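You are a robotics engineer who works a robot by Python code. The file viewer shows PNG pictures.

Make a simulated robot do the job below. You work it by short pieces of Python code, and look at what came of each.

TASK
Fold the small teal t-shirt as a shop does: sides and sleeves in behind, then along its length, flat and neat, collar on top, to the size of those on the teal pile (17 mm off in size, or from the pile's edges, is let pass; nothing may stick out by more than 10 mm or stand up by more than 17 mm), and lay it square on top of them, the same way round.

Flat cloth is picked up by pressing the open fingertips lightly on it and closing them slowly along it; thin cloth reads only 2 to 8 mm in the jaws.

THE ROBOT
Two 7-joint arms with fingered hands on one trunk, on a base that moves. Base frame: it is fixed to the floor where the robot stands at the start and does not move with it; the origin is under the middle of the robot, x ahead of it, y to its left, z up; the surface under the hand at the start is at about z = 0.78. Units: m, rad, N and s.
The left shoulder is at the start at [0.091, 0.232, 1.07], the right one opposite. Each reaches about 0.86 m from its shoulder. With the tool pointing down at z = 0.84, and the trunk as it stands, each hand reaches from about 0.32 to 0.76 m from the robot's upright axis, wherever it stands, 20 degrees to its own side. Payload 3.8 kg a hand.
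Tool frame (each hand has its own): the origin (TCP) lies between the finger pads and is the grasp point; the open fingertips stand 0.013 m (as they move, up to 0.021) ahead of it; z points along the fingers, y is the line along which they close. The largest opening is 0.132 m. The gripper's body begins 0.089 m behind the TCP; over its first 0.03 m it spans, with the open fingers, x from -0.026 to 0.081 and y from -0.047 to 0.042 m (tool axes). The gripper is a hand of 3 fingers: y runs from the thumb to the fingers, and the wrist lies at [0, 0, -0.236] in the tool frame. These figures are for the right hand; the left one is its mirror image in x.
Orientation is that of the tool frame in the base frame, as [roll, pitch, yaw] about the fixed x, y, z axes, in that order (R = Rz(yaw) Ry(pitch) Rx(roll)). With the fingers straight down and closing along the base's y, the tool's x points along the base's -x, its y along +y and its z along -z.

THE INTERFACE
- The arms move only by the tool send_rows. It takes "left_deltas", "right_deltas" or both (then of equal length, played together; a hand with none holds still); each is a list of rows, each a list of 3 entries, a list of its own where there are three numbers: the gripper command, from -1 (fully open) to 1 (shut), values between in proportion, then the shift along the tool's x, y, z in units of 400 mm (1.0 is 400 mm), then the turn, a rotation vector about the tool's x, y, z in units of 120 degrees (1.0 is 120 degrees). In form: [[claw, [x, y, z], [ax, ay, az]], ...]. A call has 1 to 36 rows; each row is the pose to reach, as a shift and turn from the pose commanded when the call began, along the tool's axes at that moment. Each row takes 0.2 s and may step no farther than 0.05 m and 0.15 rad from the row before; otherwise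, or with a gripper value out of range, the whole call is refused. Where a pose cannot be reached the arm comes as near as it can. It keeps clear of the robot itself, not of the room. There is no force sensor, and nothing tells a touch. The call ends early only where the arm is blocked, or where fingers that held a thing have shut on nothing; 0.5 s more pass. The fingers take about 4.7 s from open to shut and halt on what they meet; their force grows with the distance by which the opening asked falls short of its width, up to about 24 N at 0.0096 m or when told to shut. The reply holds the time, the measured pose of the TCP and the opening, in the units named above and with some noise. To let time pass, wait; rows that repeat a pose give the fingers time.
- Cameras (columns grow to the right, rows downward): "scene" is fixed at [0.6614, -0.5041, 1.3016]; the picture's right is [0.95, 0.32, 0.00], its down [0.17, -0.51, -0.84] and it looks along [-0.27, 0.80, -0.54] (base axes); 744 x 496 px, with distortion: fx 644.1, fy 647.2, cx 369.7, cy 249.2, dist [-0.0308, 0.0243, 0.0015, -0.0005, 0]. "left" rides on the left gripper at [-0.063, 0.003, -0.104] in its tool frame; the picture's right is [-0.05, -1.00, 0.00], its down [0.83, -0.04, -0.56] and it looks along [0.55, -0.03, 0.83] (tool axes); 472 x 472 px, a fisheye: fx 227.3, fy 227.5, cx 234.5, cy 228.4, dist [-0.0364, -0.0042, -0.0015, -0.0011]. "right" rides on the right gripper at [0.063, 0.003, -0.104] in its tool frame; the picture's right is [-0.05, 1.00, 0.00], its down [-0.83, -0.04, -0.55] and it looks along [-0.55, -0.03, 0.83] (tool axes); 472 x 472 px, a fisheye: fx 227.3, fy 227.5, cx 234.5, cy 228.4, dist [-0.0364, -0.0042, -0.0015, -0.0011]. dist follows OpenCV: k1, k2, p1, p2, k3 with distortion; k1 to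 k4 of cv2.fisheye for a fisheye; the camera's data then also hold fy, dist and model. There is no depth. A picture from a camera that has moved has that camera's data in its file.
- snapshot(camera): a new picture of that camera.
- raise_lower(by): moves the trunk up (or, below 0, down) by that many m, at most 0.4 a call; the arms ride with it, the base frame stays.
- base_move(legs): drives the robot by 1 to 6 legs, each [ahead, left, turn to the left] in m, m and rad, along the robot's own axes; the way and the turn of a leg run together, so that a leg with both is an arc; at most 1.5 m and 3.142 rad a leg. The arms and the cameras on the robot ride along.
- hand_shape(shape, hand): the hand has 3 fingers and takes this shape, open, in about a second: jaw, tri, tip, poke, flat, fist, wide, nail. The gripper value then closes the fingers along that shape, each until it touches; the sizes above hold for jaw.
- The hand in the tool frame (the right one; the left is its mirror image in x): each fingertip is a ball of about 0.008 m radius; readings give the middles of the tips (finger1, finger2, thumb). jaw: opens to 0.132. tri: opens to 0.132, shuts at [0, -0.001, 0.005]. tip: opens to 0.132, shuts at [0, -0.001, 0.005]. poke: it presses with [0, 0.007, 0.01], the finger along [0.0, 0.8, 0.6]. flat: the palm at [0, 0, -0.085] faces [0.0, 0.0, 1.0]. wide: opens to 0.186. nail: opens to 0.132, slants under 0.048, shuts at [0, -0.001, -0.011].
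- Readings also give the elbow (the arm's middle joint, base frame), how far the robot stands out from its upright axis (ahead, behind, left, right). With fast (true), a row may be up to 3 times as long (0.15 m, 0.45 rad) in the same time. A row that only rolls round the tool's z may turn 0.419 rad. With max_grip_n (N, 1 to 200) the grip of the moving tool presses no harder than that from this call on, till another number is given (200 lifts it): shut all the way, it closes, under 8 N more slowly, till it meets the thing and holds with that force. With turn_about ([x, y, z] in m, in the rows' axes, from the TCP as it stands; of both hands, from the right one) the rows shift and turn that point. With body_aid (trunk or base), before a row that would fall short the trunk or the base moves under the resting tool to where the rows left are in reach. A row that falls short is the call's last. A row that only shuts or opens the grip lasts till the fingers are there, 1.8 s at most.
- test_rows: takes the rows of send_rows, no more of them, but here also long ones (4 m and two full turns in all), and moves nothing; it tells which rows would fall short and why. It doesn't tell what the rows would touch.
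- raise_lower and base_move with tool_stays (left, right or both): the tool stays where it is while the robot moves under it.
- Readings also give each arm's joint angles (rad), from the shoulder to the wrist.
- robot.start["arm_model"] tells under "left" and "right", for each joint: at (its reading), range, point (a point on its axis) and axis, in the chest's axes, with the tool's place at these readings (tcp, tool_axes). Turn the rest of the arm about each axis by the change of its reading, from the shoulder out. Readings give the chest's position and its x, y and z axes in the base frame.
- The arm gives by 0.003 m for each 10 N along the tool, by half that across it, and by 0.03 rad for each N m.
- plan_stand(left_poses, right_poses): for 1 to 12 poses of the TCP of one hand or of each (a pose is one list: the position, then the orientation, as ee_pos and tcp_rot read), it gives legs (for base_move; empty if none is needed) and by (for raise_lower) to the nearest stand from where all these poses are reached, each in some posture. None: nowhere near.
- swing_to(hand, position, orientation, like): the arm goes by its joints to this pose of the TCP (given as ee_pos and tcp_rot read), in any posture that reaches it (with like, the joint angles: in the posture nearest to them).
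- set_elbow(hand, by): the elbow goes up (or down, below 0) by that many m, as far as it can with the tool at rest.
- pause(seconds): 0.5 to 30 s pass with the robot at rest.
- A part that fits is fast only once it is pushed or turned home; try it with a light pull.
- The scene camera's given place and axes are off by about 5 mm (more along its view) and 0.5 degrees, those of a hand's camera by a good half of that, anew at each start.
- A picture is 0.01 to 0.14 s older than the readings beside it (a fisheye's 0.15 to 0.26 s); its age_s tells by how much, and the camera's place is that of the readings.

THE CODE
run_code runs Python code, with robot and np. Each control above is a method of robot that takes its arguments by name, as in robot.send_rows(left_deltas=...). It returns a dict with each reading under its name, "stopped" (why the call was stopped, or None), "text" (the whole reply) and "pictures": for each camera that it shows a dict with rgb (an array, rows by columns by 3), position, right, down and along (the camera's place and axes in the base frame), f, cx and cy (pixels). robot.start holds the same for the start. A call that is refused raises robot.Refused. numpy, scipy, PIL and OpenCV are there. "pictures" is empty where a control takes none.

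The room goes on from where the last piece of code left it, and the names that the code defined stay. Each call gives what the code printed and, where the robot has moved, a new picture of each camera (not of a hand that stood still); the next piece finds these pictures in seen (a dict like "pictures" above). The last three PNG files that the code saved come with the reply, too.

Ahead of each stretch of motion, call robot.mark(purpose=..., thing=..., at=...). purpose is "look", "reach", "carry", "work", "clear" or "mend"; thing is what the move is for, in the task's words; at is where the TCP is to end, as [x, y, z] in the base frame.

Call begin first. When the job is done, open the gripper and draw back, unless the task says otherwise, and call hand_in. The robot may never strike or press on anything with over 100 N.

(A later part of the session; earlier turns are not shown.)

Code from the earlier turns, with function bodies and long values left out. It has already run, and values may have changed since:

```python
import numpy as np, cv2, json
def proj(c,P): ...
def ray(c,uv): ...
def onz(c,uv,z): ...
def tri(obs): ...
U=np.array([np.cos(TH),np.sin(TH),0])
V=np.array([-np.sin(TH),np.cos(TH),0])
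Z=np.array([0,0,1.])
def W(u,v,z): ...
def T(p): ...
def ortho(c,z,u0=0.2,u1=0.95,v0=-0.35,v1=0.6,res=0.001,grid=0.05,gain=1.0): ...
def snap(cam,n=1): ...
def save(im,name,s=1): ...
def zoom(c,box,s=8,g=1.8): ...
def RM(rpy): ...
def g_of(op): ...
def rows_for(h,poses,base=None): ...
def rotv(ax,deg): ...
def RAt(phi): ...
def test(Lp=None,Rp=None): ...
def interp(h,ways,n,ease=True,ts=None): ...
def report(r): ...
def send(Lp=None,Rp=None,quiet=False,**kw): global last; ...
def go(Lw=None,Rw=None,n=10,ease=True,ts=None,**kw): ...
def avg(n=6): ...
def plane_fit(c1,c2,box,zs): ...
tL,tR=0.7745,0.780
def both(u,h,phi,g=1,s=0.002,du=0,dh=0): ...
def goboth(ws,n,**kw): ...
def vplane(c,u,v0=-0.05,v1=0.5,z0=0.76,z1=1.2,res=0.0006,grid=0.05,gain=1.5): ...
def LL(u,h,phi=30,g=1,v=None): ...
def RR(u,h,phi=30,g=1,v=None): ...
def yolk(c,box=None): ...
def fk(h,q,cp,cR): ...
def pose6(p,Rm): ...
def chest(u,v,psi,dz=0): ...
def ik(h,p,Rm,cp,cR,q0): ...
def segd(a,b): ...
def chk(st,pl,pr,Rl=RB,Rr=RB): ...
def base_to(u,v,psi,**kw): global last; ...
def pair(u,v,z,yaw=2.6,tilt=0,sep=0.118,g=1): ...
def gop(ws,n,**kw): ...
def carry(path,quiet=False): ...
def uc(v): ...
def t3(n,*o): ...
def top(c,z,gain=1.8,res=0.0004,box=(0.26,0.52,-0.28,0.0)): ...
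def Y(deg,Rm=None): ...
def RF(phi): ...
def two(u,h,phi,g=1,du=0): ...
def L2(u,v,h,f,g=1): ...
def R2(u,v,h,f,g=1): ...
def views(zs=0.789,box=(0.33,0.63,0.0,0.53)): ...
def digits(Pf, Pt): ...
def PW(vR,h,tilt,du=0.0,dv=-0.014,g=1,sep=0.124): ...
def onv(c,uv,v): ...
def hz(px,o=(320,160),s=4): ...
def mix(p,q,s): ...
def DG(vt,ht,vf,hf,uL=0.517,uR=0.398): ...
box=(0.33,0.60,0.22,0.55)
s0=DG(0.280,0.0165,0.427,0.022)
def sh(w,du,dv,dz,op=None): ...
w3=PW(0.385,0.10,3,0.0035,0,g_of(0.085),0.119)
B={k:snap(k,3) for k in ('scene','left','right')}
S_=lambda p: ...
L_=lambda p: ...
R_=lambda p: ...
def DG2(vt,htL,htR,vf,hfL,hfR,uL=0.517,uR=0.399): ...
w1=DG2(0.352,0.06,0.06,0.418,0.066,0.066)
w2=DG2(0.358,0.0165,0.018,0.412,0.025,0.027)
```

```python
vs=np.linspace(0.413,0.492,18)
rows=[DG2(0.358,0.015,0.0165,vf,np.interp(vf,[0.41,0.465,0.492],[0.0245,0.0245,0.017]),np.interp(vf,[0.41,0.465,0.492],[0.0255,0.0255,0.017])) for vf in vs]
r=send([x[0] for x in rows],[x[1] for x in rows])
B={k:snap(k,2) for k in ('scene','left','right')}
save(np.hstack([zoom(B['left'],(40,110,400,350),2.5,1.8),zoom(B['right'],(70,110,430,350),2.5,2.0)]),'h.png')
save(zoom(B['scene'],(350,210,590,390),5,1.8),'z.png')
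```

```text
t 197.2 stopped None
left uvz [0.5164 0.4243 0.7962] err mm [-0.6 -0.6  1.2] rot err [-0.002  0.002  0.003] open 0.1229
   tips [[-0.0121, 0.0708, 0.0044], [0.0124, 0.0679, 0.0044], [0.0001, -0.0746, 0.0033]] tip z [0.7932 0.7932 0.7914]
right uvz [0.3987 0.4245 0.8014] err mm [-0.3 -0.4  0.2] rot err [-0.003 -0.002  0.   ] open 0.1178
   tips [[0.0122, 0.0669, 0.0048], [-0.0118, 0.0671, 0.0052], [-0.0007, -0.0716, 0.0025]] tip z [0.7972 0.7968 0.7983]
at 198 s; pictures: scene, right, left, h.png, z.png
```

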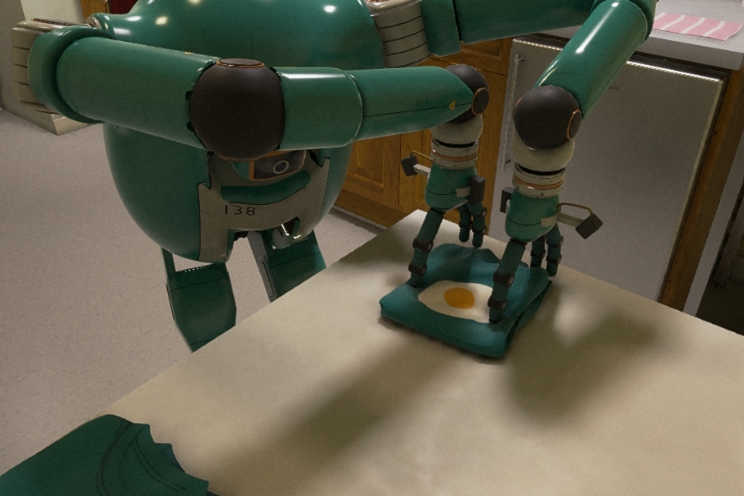

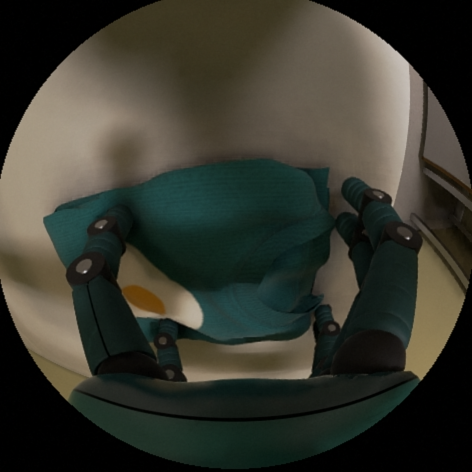

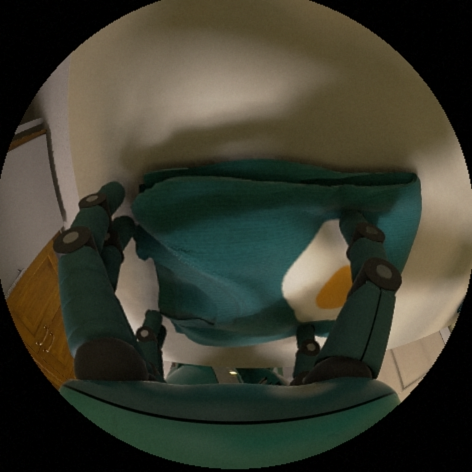

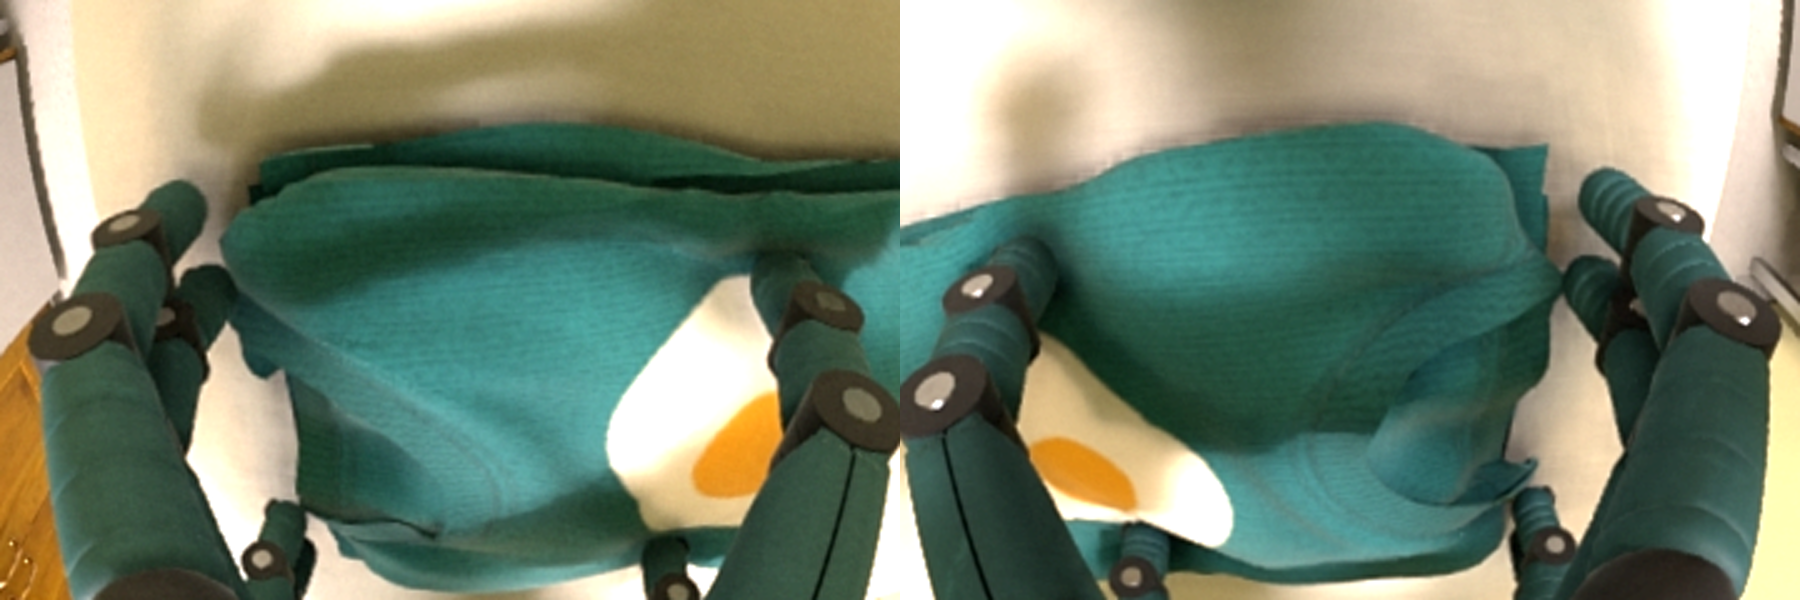

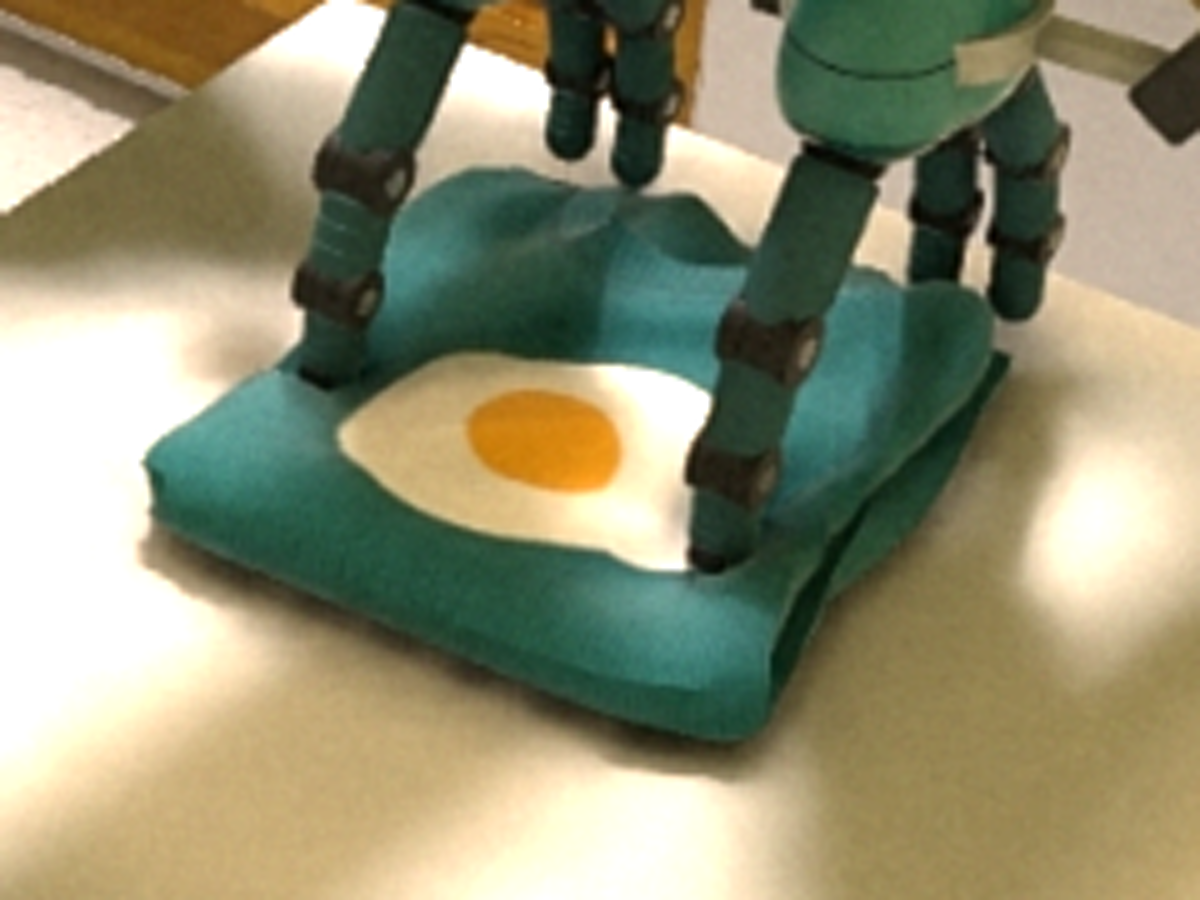

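```python
s0=rows[-1]
w1=sh(s0,0,0,0.03); w3=PW(0.39,0.105,0,0.006,0,g_of(0.125),0.128)
robot.mark(purpose='clear',thing='small teal t-shirt',at=w3[1][0].tolist())
r=gop([w1,w3],7,ts=[0.4,1])
B={k:snap(k,4) for k in ('scene','left','right')}
save(np.hstack([zoom(B['left'],(90,110,370,330),3,1.8),zoom(B['right'],(100,110,380,330),3,2.0)]),'h.png')
save(zoom(B['scene'],(350,210,590,390),5,1.8),'z.png')
```

```text
t 199.4 stopped None
left uvz [0.524  0.3901 0.8797] err mm [-0.   0.1  0.2] rot err [-0.002  0.002  0.002] open 0.1248
   tips [[-0.0114, 0.0714, 0.0046], [0.0121, 0.0707, 0.0052], [0.0001, -0.0712, 0.0037]] tip z [0.875  0.8744 0.8761]
right uvz [0.3959 0.3898 0.8851] err mm [-0.1 -0.2  0.1] rot err [ 0.003 -0.004 -0.002] open 0.1226
   tips [[0.012, 0.07, 0.0057], [-0.0118, 0.0707, 0.0053], [0.0001, -0.0713, 0.0043]] tip z [0.8795 0.88   0.8806]
at 199 s; pictures: scene, right, left, h.png, z.png
```

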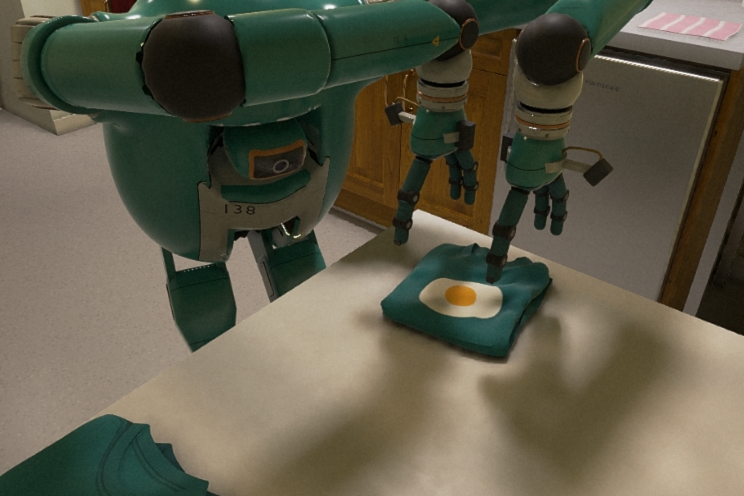

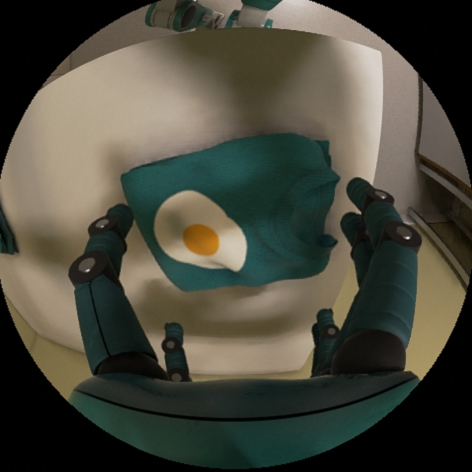

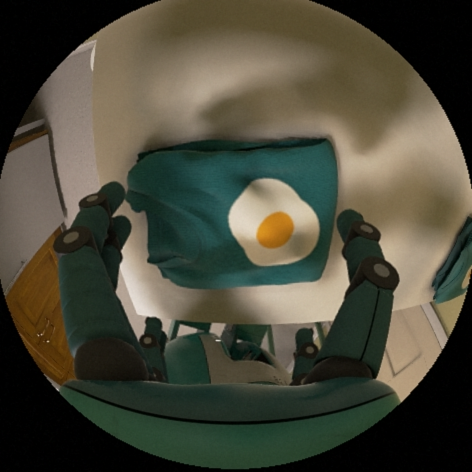

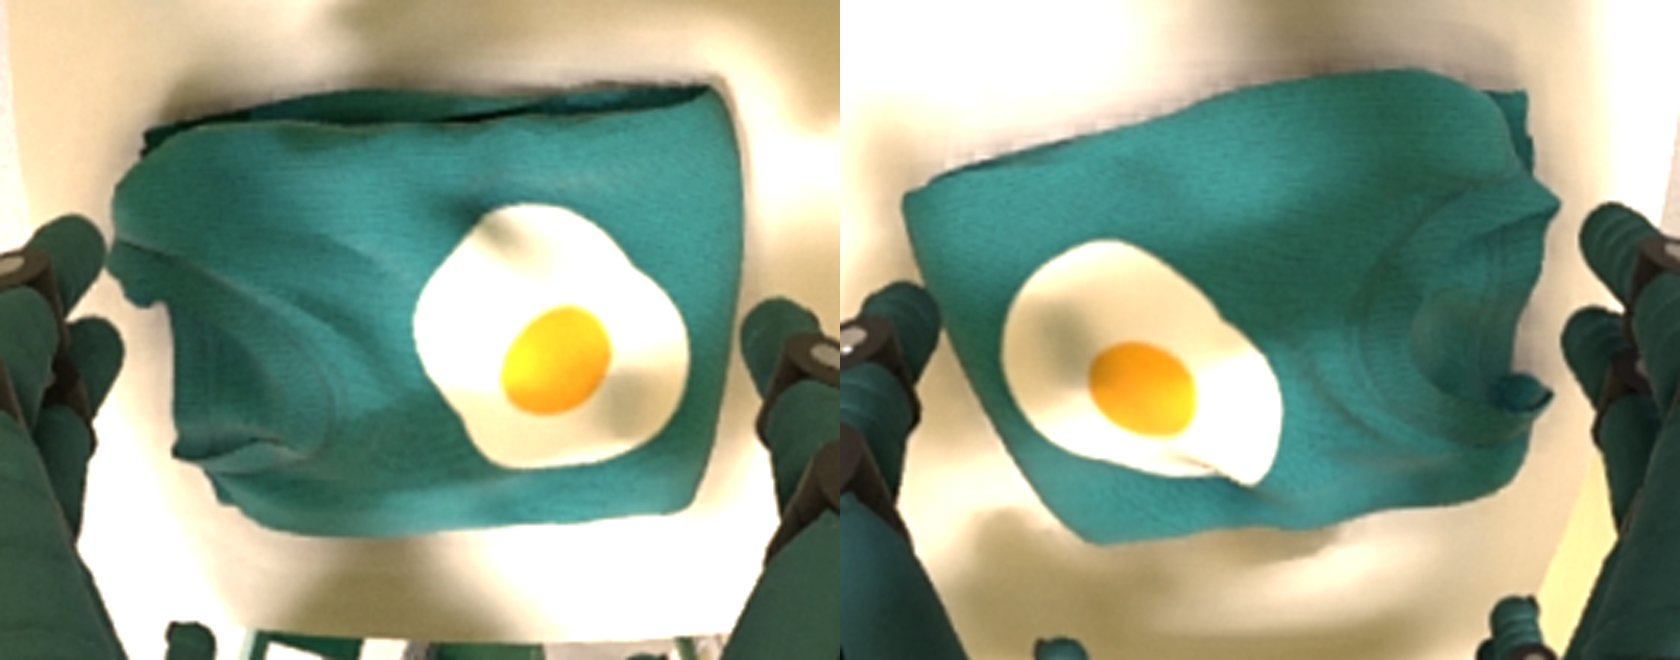

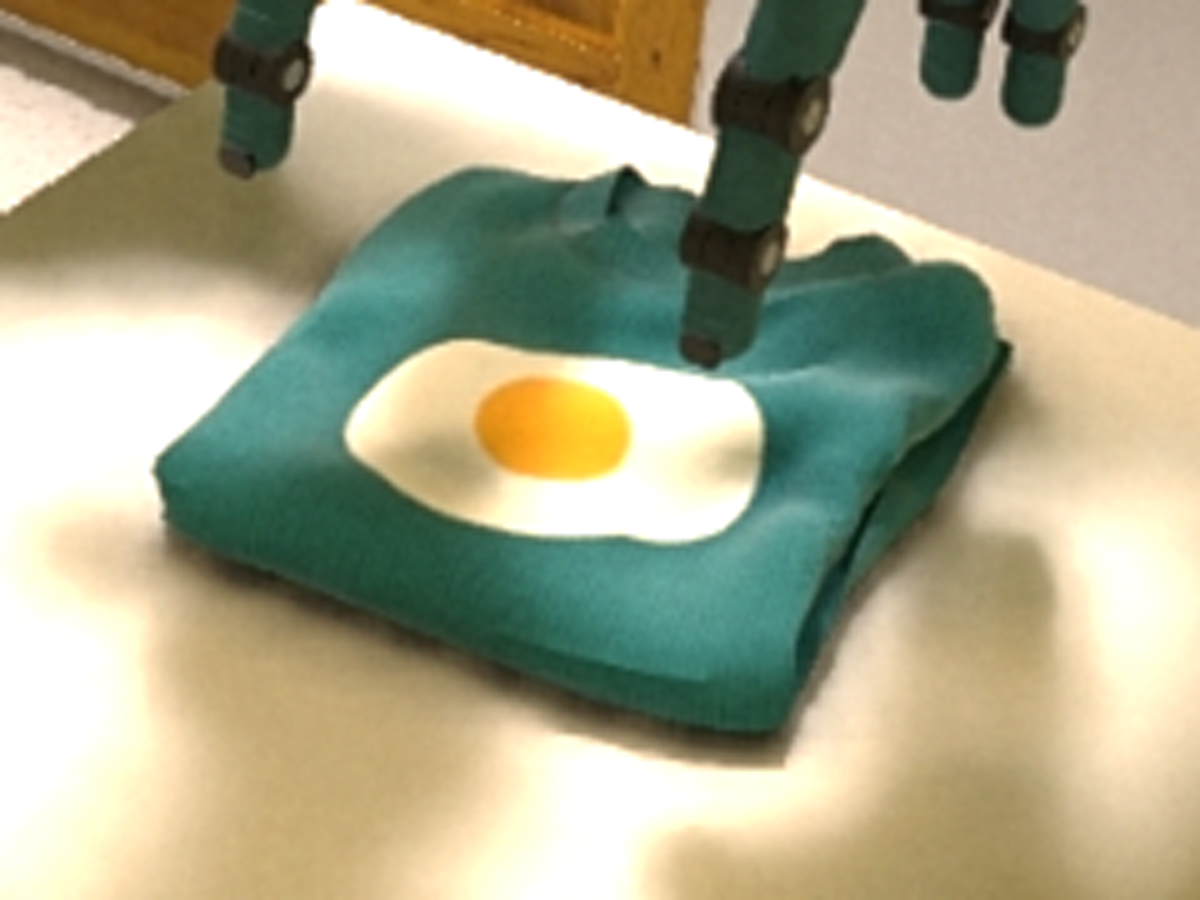

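```python
t3('yolk',(B['scene'],yolk(B['scene'],(420,260,510,330))),(B['left'],yolk(B['left'],(230,190,330,270))),(B['right'],yolk(B['right'],(150,200,250,290))))
t3('near neck',S_((630,168)),L_((174,452)),R_((1560,205)))
t3('far neck',S_((870,237)),L_((110,265)),R_((1552,395)))
t3('fold near',S_((155,465)),R_((903,200)))
t3('fold far',S_((797,660)),L_((712,88)))
t3('hem far',S_((1010,345)),L_((146,131)))
save(np.hstack([ortho(B['left'],0.798,*box,0.0004,gain=1.6),ortho(B['right'],0.804,*box,0.0004,gain=1.8)]),'o.png')
save(ortho(B['scene'],0.80,*box,0.0004,gain=1.6),'o1.png')
```

```text
yolk [0.4679 0.3495 0.8046] [[1.0, -0.4], [-1.2, -0.3], [-2.2, -0.8]]
near neck [0.4085 0.4897 0.793 ] [[1.2, -1.6], [-1.7, -0.4], [-4.2, -2.3]]
far neck [0.4862 0.5007 0.7931] [[3.9, -0.4], [-1.9, 3.8], [-4.1, -2.6]]
fold near [0.3941 0.2785 0.7982] [[0.8, 0.1], [-0.7, -0.7]]
fold far [0.5594 0.3128 0.7999] [[0.6, 0.3], [0.1, 0.8]]
hem far [0.5348 0.4805 0.7873] [[0.2, 0.1], [0.1, 0.3]]
at 199 s; pictures: o.png, o1.png
```

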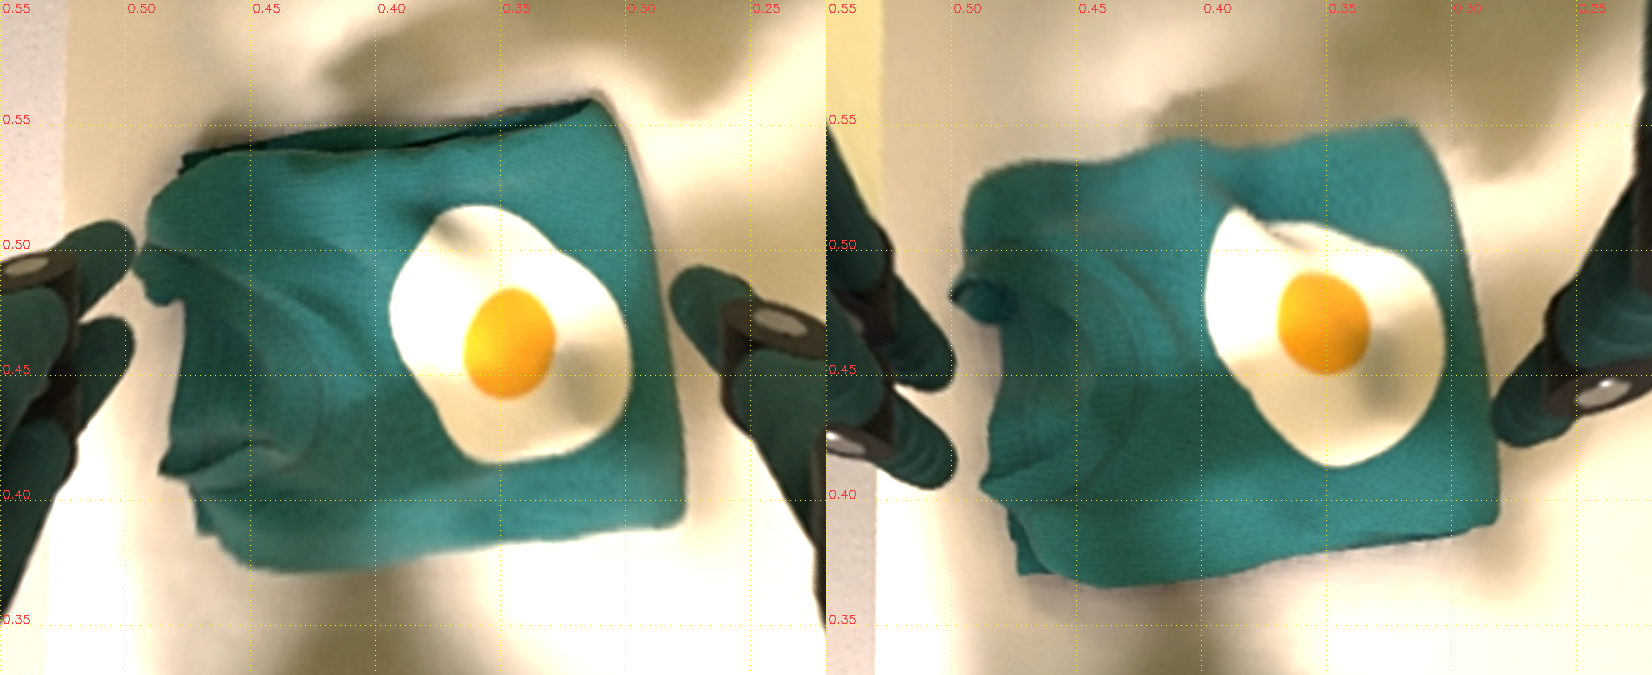

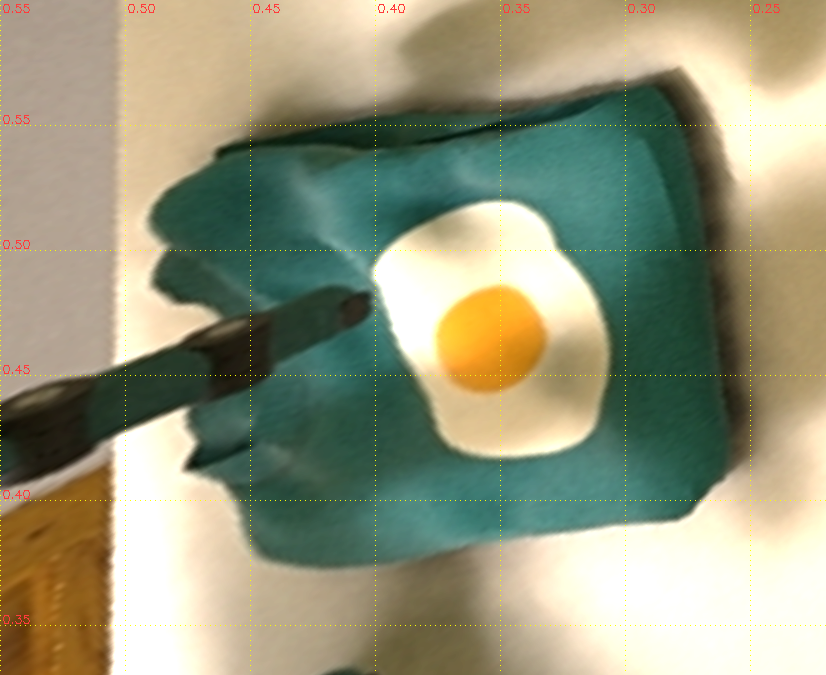

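```python
from scipy.ndimage import gaussian_filter as gf
def samp(c,P):
    uv=proj(c,P).astype(np.float32); g=c['rgb'][...,1].astype(np.float32)
    return np.log(cv2.remap(g,uv[...,0],uv[...,1],cv2.INTER_CUBIC).clip(5,255))
def hmap(B,box,zs,offL=(0,0,-0.006),res=0.001,s1=6,s2=7,cams=('left','right')):
    us=np.arange(box[1],box[0],-res); vs=np.arange(box[3],box[2],-res); A,Bv=np.meshgrid(us,vs,indexing='ij')
    sc=[]
    for z in zs:
        P=A[...,None]*U+Bv[...,None]*V+z*Z
        I=[samp(B[k],P+(W(*offL) if k=='left' else 0)) for k in cams]
        I=[gf(i,0.7)-gf(i,s1) for i in I]
        s=0
        for a in range(len(I)):
            for b in range(a):
                s=s+gf(I[a]*I[b],s2)/np.sqrt(gf(I[a]**2,s2)*gf(I[b]**2,s2)+1e-9)
        sc.append(s)
    sc=np.array(sc); return us,vs,sc
zs=np.arange(0.782,0.83,0.001)
us,vs,sc=hmap(B,(0.36,0.57,0.26,0.52),zs)
H=zs[sc.argmax(0)]-tR; Q=sc.max(0)
def showH(H,Q,us,vs,name,lo=0.0,hi=0.05,q=0.35):
    im=cv2.applyColorMap((np.clip((H-lo)/(hi-lo),0,1)*255).astype(np.uint8),cv2.COLORMAP_TURBO)[...,::-1].copy(); im[Q<q]//=3
    im=cv2.resize(im,None,fx=4,fy=4,interpolation=cv2.INTER_NEAREST)
    for i in range(10,len(us),15):
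        for j in range(10,len(vs),15):
            if Q[i,j]>=q: cv2.putText(im,f'{H[i,j]*1000:.0f}',(j*4-10,i*4+5),0,0.5,(0,0,0),2)
        cv2.putText(im,f'{us[i]:.3f}',(0,i*4+5),0,0.4,(255,255,255),1)
    for j in range(10,len(vs),15): cv2.putText(im,f'{vs[j]:.3f}',(j*4-16,12),0,0.4,(255,255,255),1)
    save(im,name)
showH(H,Q,us,vs,'H.png')
```

```text
at 199 s; pictures: H.png
```

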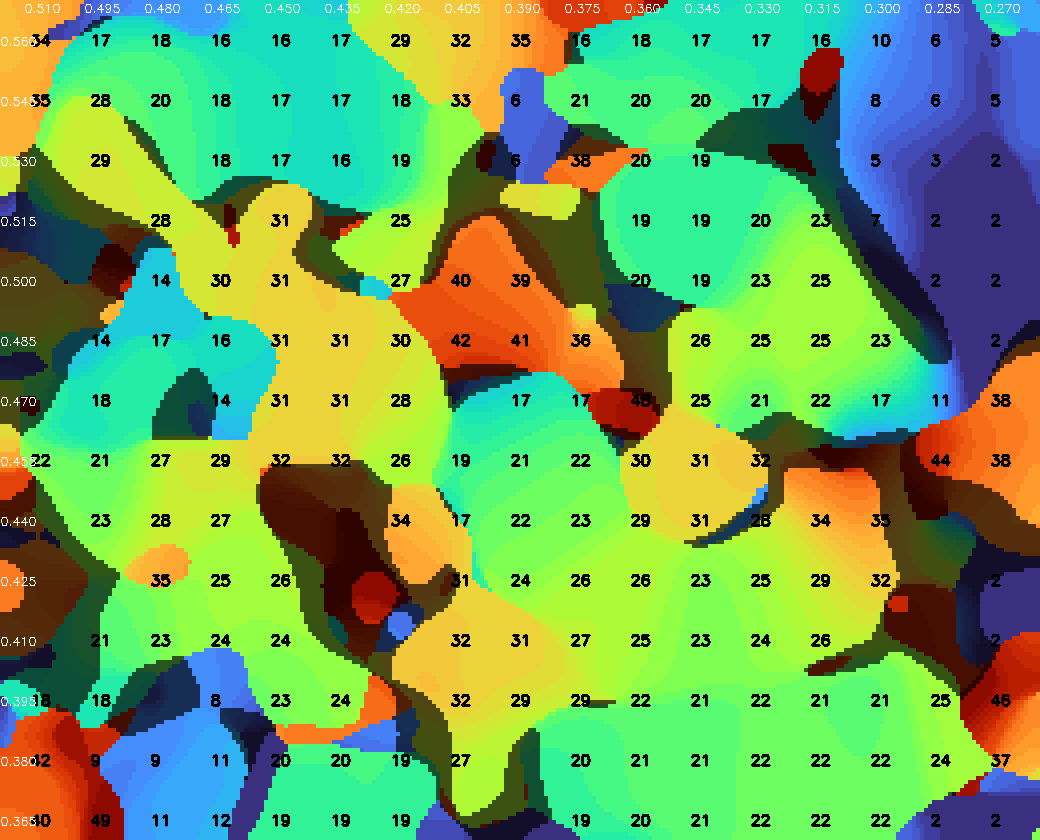

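```python
PC=np.array([0.464,0.387]); PY=7.5
def loc(a,b,c=None,yaw=None):
    c=PC if c is None else c; y=np.radians(PY if yaw is None else yaw)
    return c[0]+a*np.cos(y)-b*np.sin(y), c[1]+a*np.sin(y)+b*np.cos(y)
def pat(aL,aR,bt,bf,ht,hf,**kw):
    return (digits((*loc(aL,bf,**kw),tL+hf),(*loc(aL,bt,**kw),tL+ht)),digits((*loc(aR,bf,**kw),tR+hf),(*loc(aR,bt,**kw),tR+ht)))
P1=pat(0.064,-0.068,-0.024,0.076,0.0175,0.0175); P2=pat(0.064,-0.068,-0.053,0.047,0.017,0.0175); P3=pat(0.066,-0.066,-0.082,0.018,0.016,0.0175)
robot.mark(purpose='work',thing='pat the small teal t-shirt flat',at=P1[1][0].tolist())
r=gop([sh(P1,0,0,0.035),P1],9,ts=[0.6,1])
for Pa,Pb in ((P1,P2),(P2,P3)):
    r=gop([sh(Pa,0,0,0.022),sh(mix(Pa,Pb,0.5),0,0,0.032),sh(Pb,0,0,0.022),Pb],7,ts=[0.3,0.5,0.7,1])
B={k:snap(k,2) for k in ('scene','left','right')}
save(np.hstack([zoom(B['left'],(20,110,380,350),2.5,1.8),zoom(B['right'],(90,110,450,350),2.5,2.0)]),'h.png')
save(zoom(B['scene'],(350,210,590,390),5,1.8),'z.png')
```

```text
t 201.7 stopped None
left uvz [0.5235 0.4213 0.798 ] err mm [-0.6  0.2  1.5] rot err [-0.001 -0.004 -0.004] open 0.0637
   tips [[-0.012, 0.0398, 0.0045], [0.012, 0.043, 0.0051], [0.0005, -0.039, 0.0039]] tip z [0.7939 0.7932 0.7938]
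right uvz [0.3929 0.4041 0.8027] err mm [-0.3  0.2  0.7] rot err [-0.     0.005 -0.004] open 0.08
   tips [[0.0126, 0.0461, 0.0053], [-0.0118, 0.046, 0.0054], [0.0, -0.0496, 0.0035]] tip z [0.798  0.7977 0.7987]
t 203.6 stopped None
left uvz [0.5275 0.392  0.798 ] err mm [-0.3 -0.3  1.8] rot err [ 0.001  0.    -0.002] open 0.0829
   tips [[-0.0115, 0.0504, 0.0047], [0.0124, 0.0498, 0.0048], [0.0004, -0.0508, 0.0035]] tip z [0.7941 0.794  0.7937]
right uvz [0.3965 0.3751 0.8029] err mm [-0.4  0.1  1.2] rot err [ 0.001 -0.002 -0.004] open 0.0826
   tips [[0.0123, 0.0499, 0.0053], [-0.012, 0.0506, 0.0045], [-0.0012, -0.0523, 0.0042]] tip z [0.7984 0.7992 0.7979]
t 205.5 stopped None
left uvz [0.533  0.3634 0.7976] err mm [-0.6 -0.4  1.9] rot err [ 0.    -0.004 -0.002] open 0.0851
   tips [[-0.0115, 0.0504, 0.0047], [0.0124, 0.0498, 0.0048], [0.0004, -0.0508, 0.0035]] tip z [0.7942 0.794  0.7929]
right uvz [0.4029 0.3464 0.8033] err mm [ 0.1 -0.1  2.1] rot err [-0.    -0.    -0.004] open 0.0845
   tips [[0.0123, 0.0499, 0.0053], [-0.0124, 0.0505, 0.0055], [-0.0012, -0.0523, 0.0042]] tip z [0.7992 0.799  0.7978]
at 206 s; pictures: scene, right, left, h.png, z.png
```

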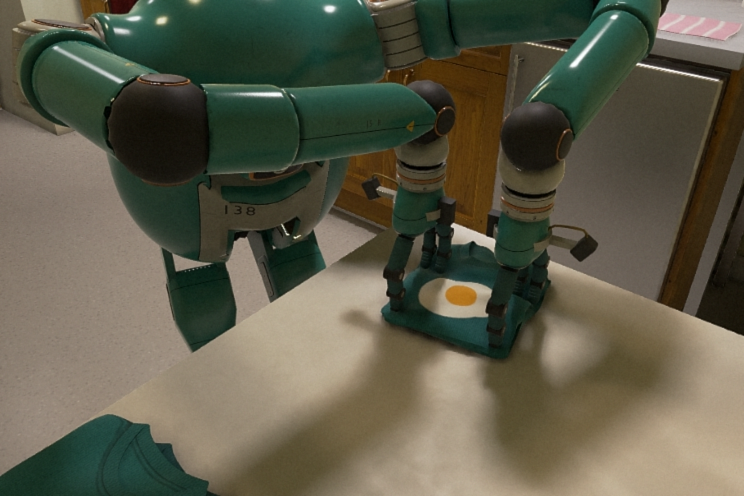

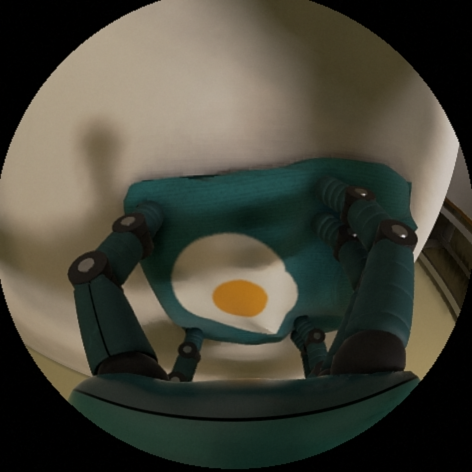

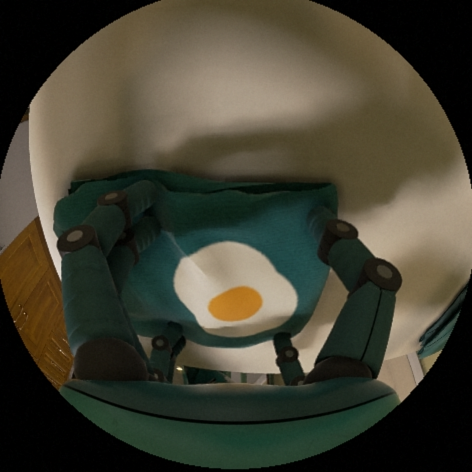

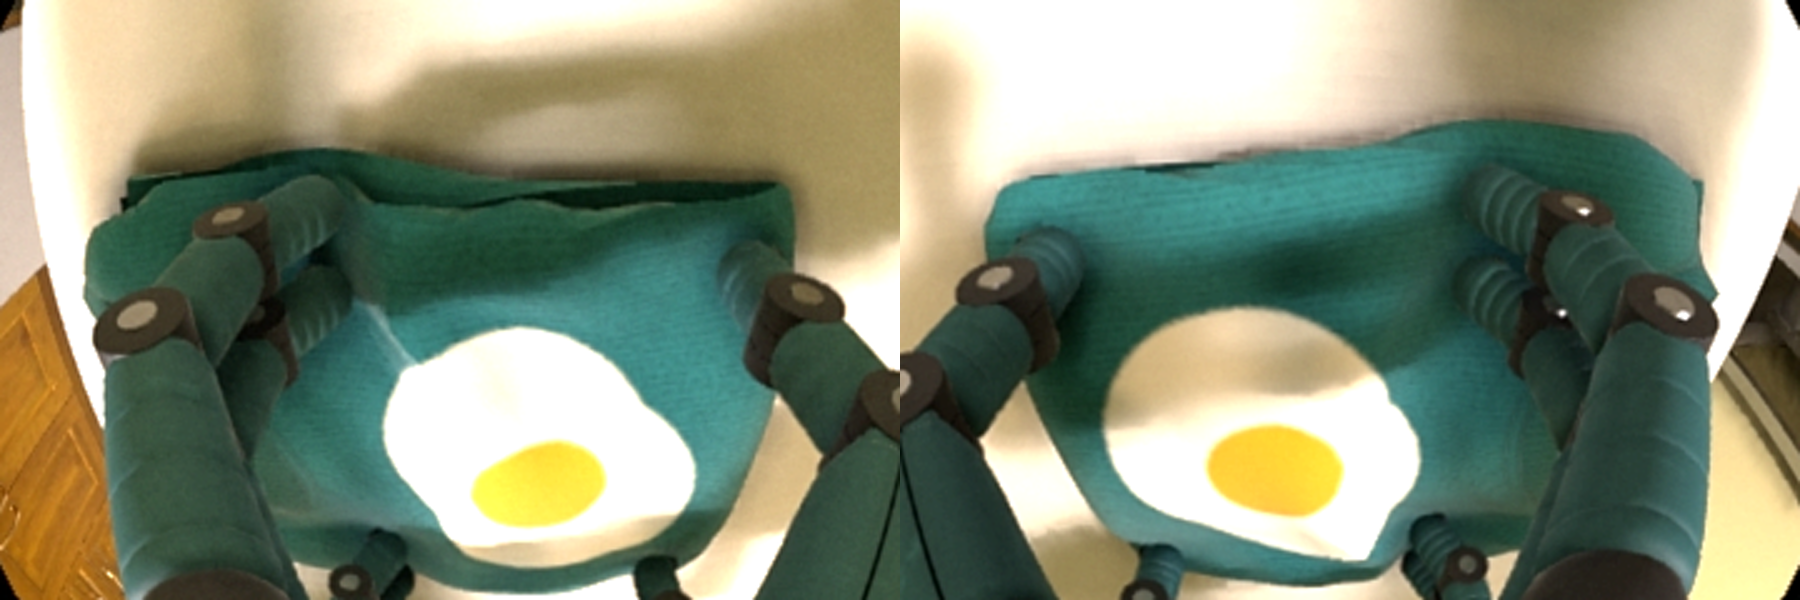

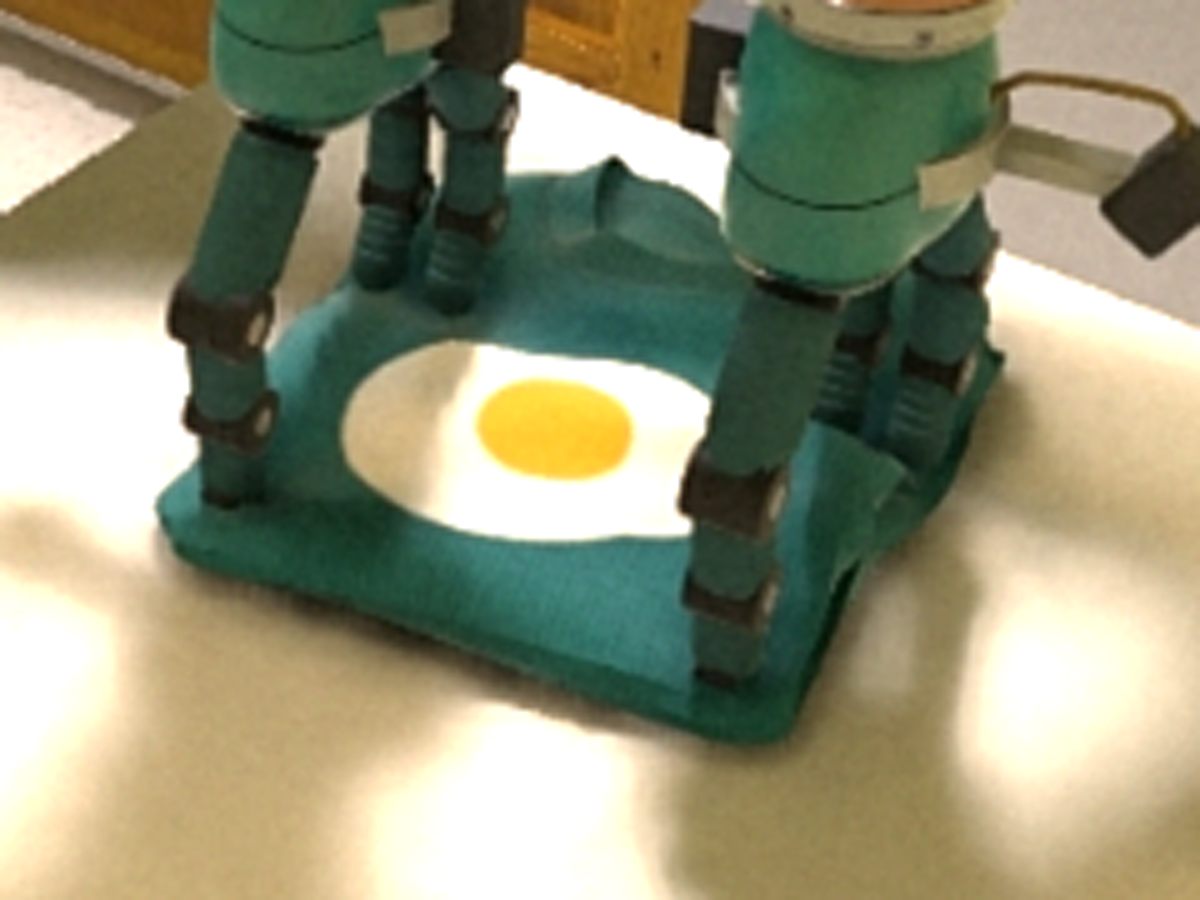

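```python
w3=PW(0.36,0.115,0,0.012,0.012,g_of(0.085),0.13)
robot.mark(purpose='clear',thing='small teal t-shirt',at=w3[1][0].tolist())
r=gop([sh(P3,0,0,0.035),w3],6,ts=[0.4,1])
B={k:snap(k,4) for k in ('scene','left','right')}
save(np.hstack([zoom(B['left'],(70,110,350,330),3,1.8),zoom(B['right'],(120,110,400,330),3,2.0)]),'h.png')
save(zoom(B['scene'],(350,210,590,390),5,1.8),'z.png')
for st in [(0.038,0.203,-57),(0.035,0.20,-45),(0.035,0.17,-35),(0.03,0.12,-25)]:
    for u,v,z,yw,t in [(0.477,0.29,0.80,9,22),(0.43,0.05,0.86,4,30),(0.395,-0.245,0.85,0,18)]:
        l,r=pair(u,v,z,yw,t,0.118)
        print(v,t,end=' ');chk(st,l[0],r[0],l[1],r[1])
```

```text
t 207.4 stopped None
left uvz [0.5304 0.372  0.8899] err mm [-0.6  0.   0.4] rot err [0.006 0.    0.   ] open 0.0851
   tips [[-0.0115, 0.0504, 0.0047], [0.0124, 0.0498, 0.0048], [0.0003, -0.0515, 0.0045]] tip z [0.8855 0.8854 0.8851]
right uvz [0.401  0.3598 0.8951] err mm [-0.  -0.2  0.1] rot err [ 0.004 -0.002 -0.002] open 0.0842
   tips [[0.0123, 0.0499, 0.0053], [-0.0123, 0.0495, 0.0046], [0.0001, -0.0511, 0.0043]] tip z [0.89   0.8907 0.8906]
0.29 22 (0.038, 0.203, -57) err 0.0 0.0 gap 0.118 relbow [ 0.22 -0.    1.09] ql [ 2.   2.3 -2.   2.4 -1.6  1.5  0.1] qr [ 2.4 -0.4 -1.5  1.   2.2 -1.1 -1. ]
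0.05 30 (0.038, 0.203, -57) err 0.0 0.0 gap 0.118 relbow [ 0.13 -0.21  1.14] ql [ 2.2  1.4 -1.8  2.  -1.1  1.7  0.5] qr [ 2.3  0.3 -1.6  1.5  2.4 -1.1 -1.2]
-0.245 18 (0.038, 0.203, -57) err 0.0 0.0 gap 0.118 relbow [ 0.04 -0.28  1.13] ql [ 2.2  0.5 -1.7  0.8 -1.2  1.7  0.1] qr [ 2.2  0.7 -1.7  1.2  2.2 -1.4 -1.7]
0.29 22 (0.035, 0.2, -45) err 0.0 0.0 gap 0.118 relbow [ 0.26 -0.04  1.1 ] ql [ 2.1  1.9 -1.9  2.3 -1.5  1.5  0.2] qr [ 2.4 -0.2 -1.6  1.2  2.1 -1.  -0.8]
0.05 30 (0.035, 0.2, -45) err 0.0 0.0 gap 0.118 relbow [ 0.16 -0.25  1.15] ql [ 2.2  1.1 -1.7  1.8 -1.1  1.7  0.4] qr [ 2.3  0.6 -1.7  1.7  2.3 -1.  -1.1]
-0.245 18 (0.035, 0.2, -45) err 0.011 0.0 gap 0.112 relbow [ 0.04 -0.32  1.14] ql [ 2.2  0.1 -1.7  0.2 -1.3  1.8 -0.2] qr [ 2.2  1.  -1.7  1.5  2.2 -1.3 -1.5]
0.29 22 (0.035, 0.17, -35) err 0.0 0.0 gap 0.118 relbow [ 0.3  -0.06  1.1 ] ql [ 2.1  1.7 -1.9  2.2 -1.5  1.5  0.1] qr [ 2.4 -0.1 -1.6  1.3  2.1 -0.9 -0.7]
0.05 30 (0.035, 0.17, -35) err 0.0 0.0 gap 0.118 relbow [ 0.2  -0.29  1.16] ql [ 2.2  0.9 -1.7  1.7 -1.2  1.8  0.3] qr [ 2.3  0.8 -1.7  1.9  2.2 -0.9 -0.9]
-0.245 18 (0.035, 0.17, -35) err 0.019 0.0 gap 0.111 relbow [ 0.05 -0.38  1.16] ql [ 2.3 -0.1 -1.7  0.2 -1.3  1.8 -0.2] qr [ 2.2  1.3 -1.8  1.8  2.1 -1.2 -1.4]
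0.29 22 (0.03, 0.12, -25) err 0.0 0.0 gap 0.117 relbow [ 0.33 -0.08  1.1 ] ql [ 2.1  1.6 -1.8  2.1 -1.5  1.5 -0. ] qr [ 2.3 -0.  -1.6  1.3  2.  -0.9 -0.5]
0.05 30 (0.03, 0.12, -25) err 0.0 0.0 gap 0.118 relbow [ 0.25 -0.33  1.16] ql [ 2.3  0.8 -1.7  1.7 -1.2  1.8  0.2] qr [ 2.3  0.8 -1.7  2.1  2.1 -0.8 -0.6]
-0.245 18 (0.03, 0.12, -25) err 0.017 0.0 gap 0.108 relbow [ 0.08 -0.43  1.17] ql [ 2.3 -0.2 -1.6  0.2 -1.3  1.8 -0.3] qr [ 2.3  1.5 -1.9  2.1  2.1 -1.1 -1.2]
at 207 s; pictures: scene, right, left, h.png, z.png
```

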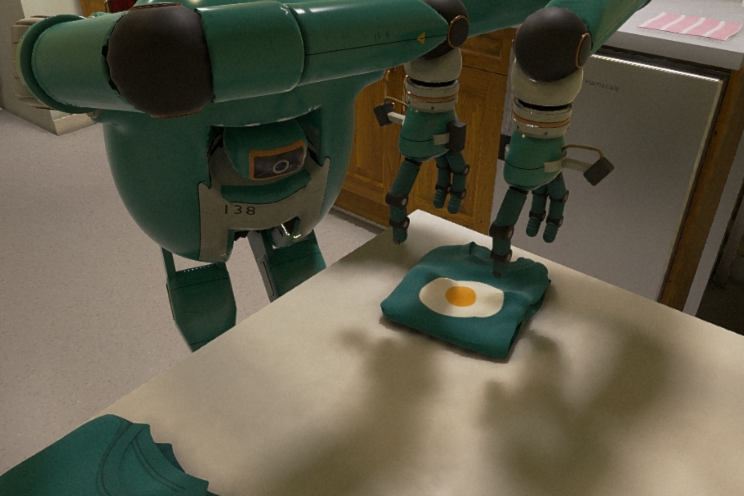

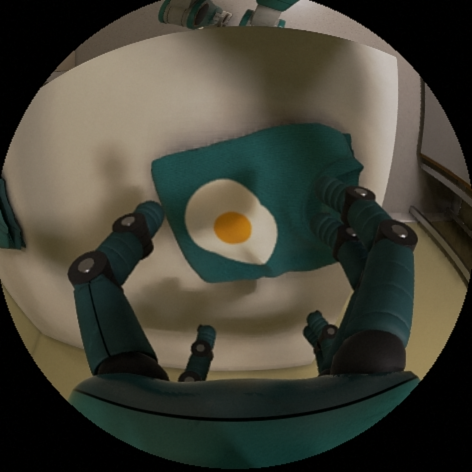

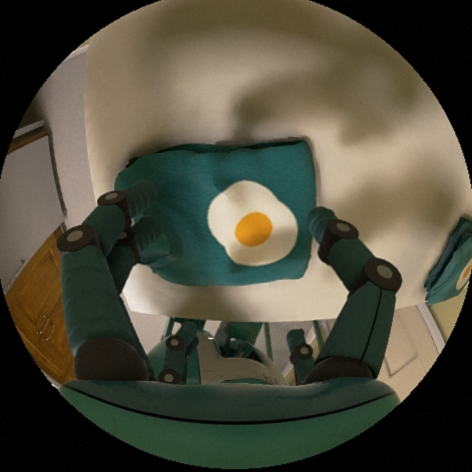

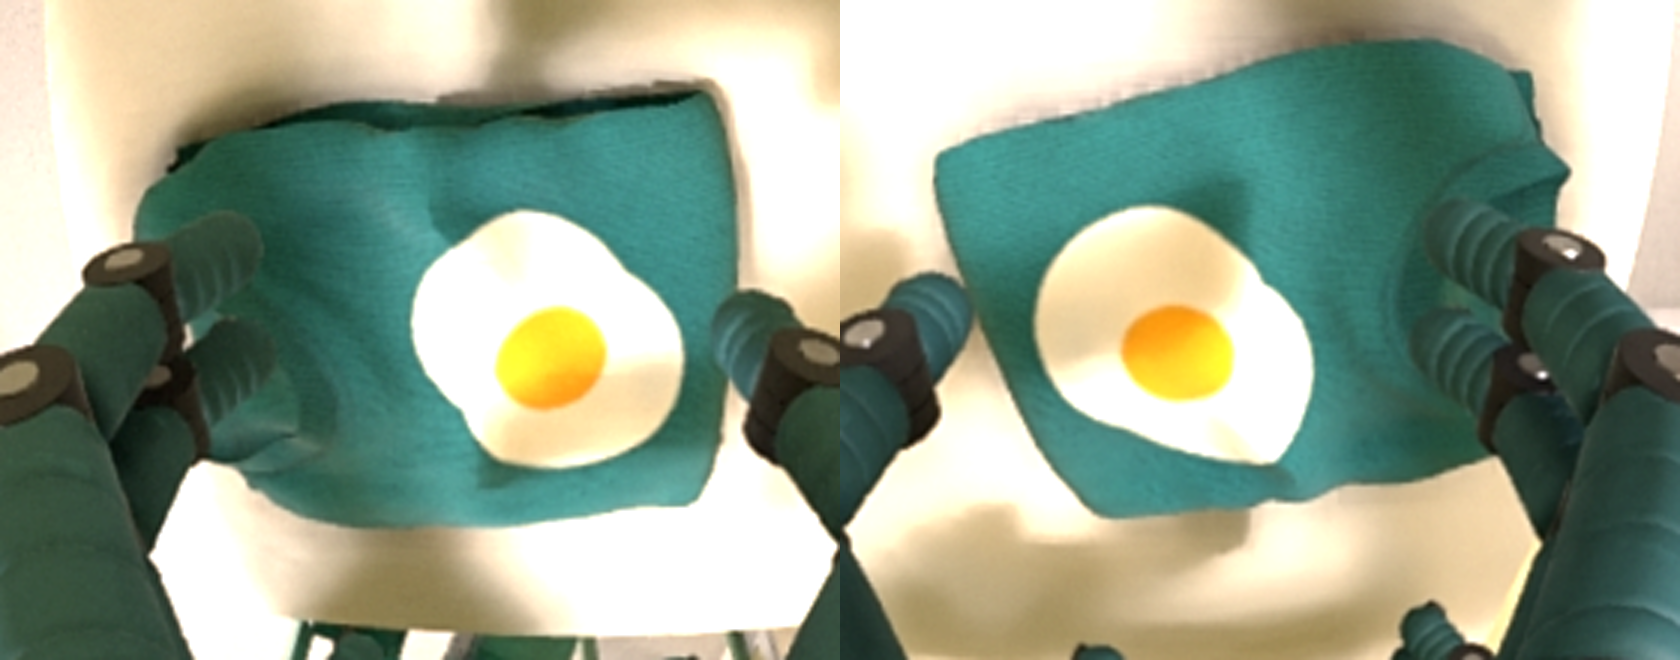

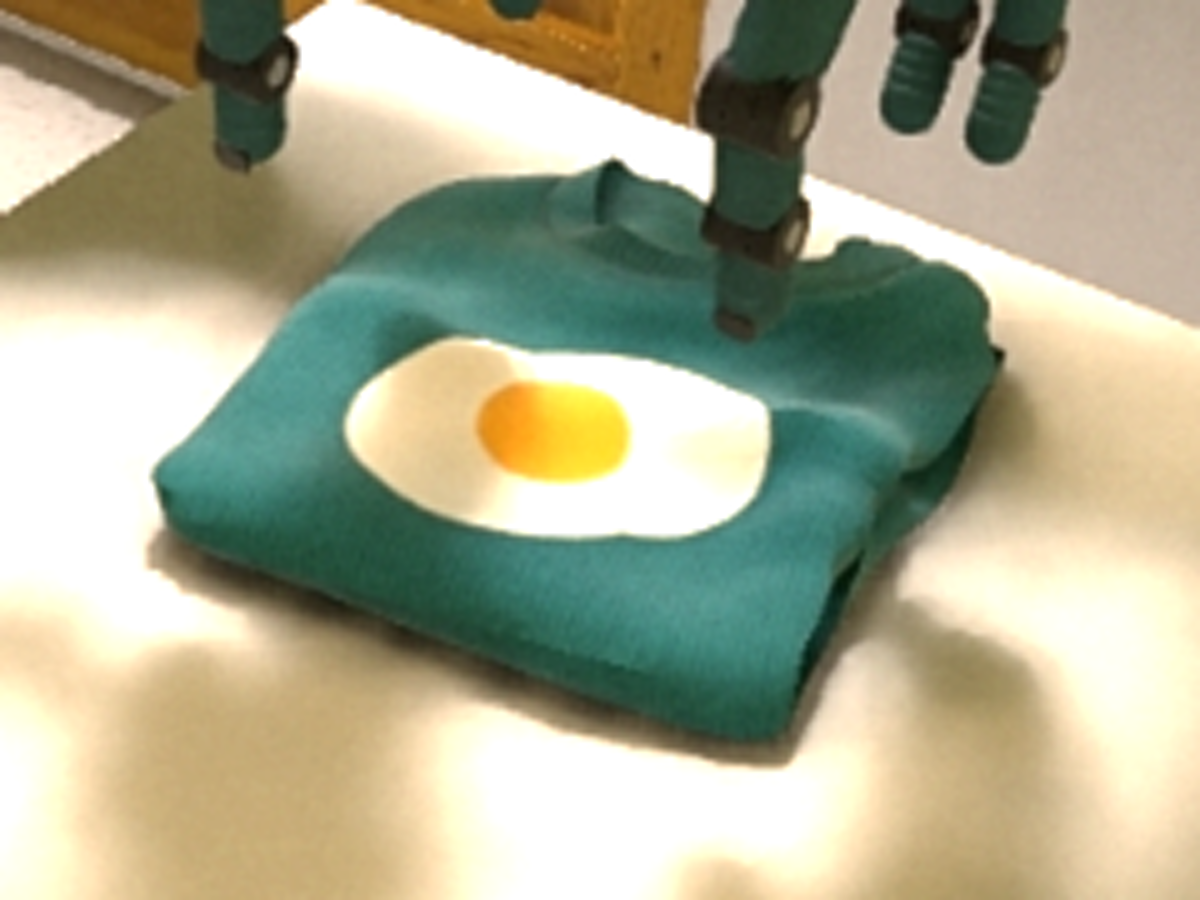

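```python
Bpk=B
robot.mark(purpose='mend',thing='teal pile (its lower shirt is shifted)',at=W(0.35,-0.01,0.895).tolist())
r_=base_to(0.038,0.203,-57); report(r_)
B={k:snap(k,4) for k in ('scene','left','right')}
save(np.hstack([zoom(B['left'],(0,0,472,472),2,1.6),zoom(B['right'],(0,0,472,472),2,1.8)]),'h.png')
bx=(0.26,0.56,-0.30,0.02)
save(np.hstack([ortho(B['left'],0.812,*bx,0.0004,gain=1.8),ortho(B['right'],0.818,*bx,0.0004,gain=2.0)]),'o.png')
```

```text
leg [0.1264768922849967, -0.12243787096508506, -0.5576301702956054]
base [0.041 0.196 0.   ] -56.79200656314806 None
t 209.2 stopped None
left uvz [ 0.4677 -0.0708  0.8898] err mm [0. 0. 0.] rot err [0. 0. 0.] open 0.0851
   tips [[-0.0115, 0.0504, 0.0047], [0.0124, 0.0498, 0.0048], [0.0003, -0.0515, 0.0045]] tip z [0.8854 0.8853 0.885 ]
right uvz [ 0.3512 -0.0126  0.8947] err mm [0. 0. 0.] rot err [0. 0. 0.] open 0.0842
   tips [[0.0123, 0.0499, 0.0053], [-0.0123, 0.0495, 0.0046], [0.0001, -0.0511, 0.0043]] tip z [0.8896 0.8902 0.8902]
at 209 s; pictures: scene, right, left, h.png, o.png
```

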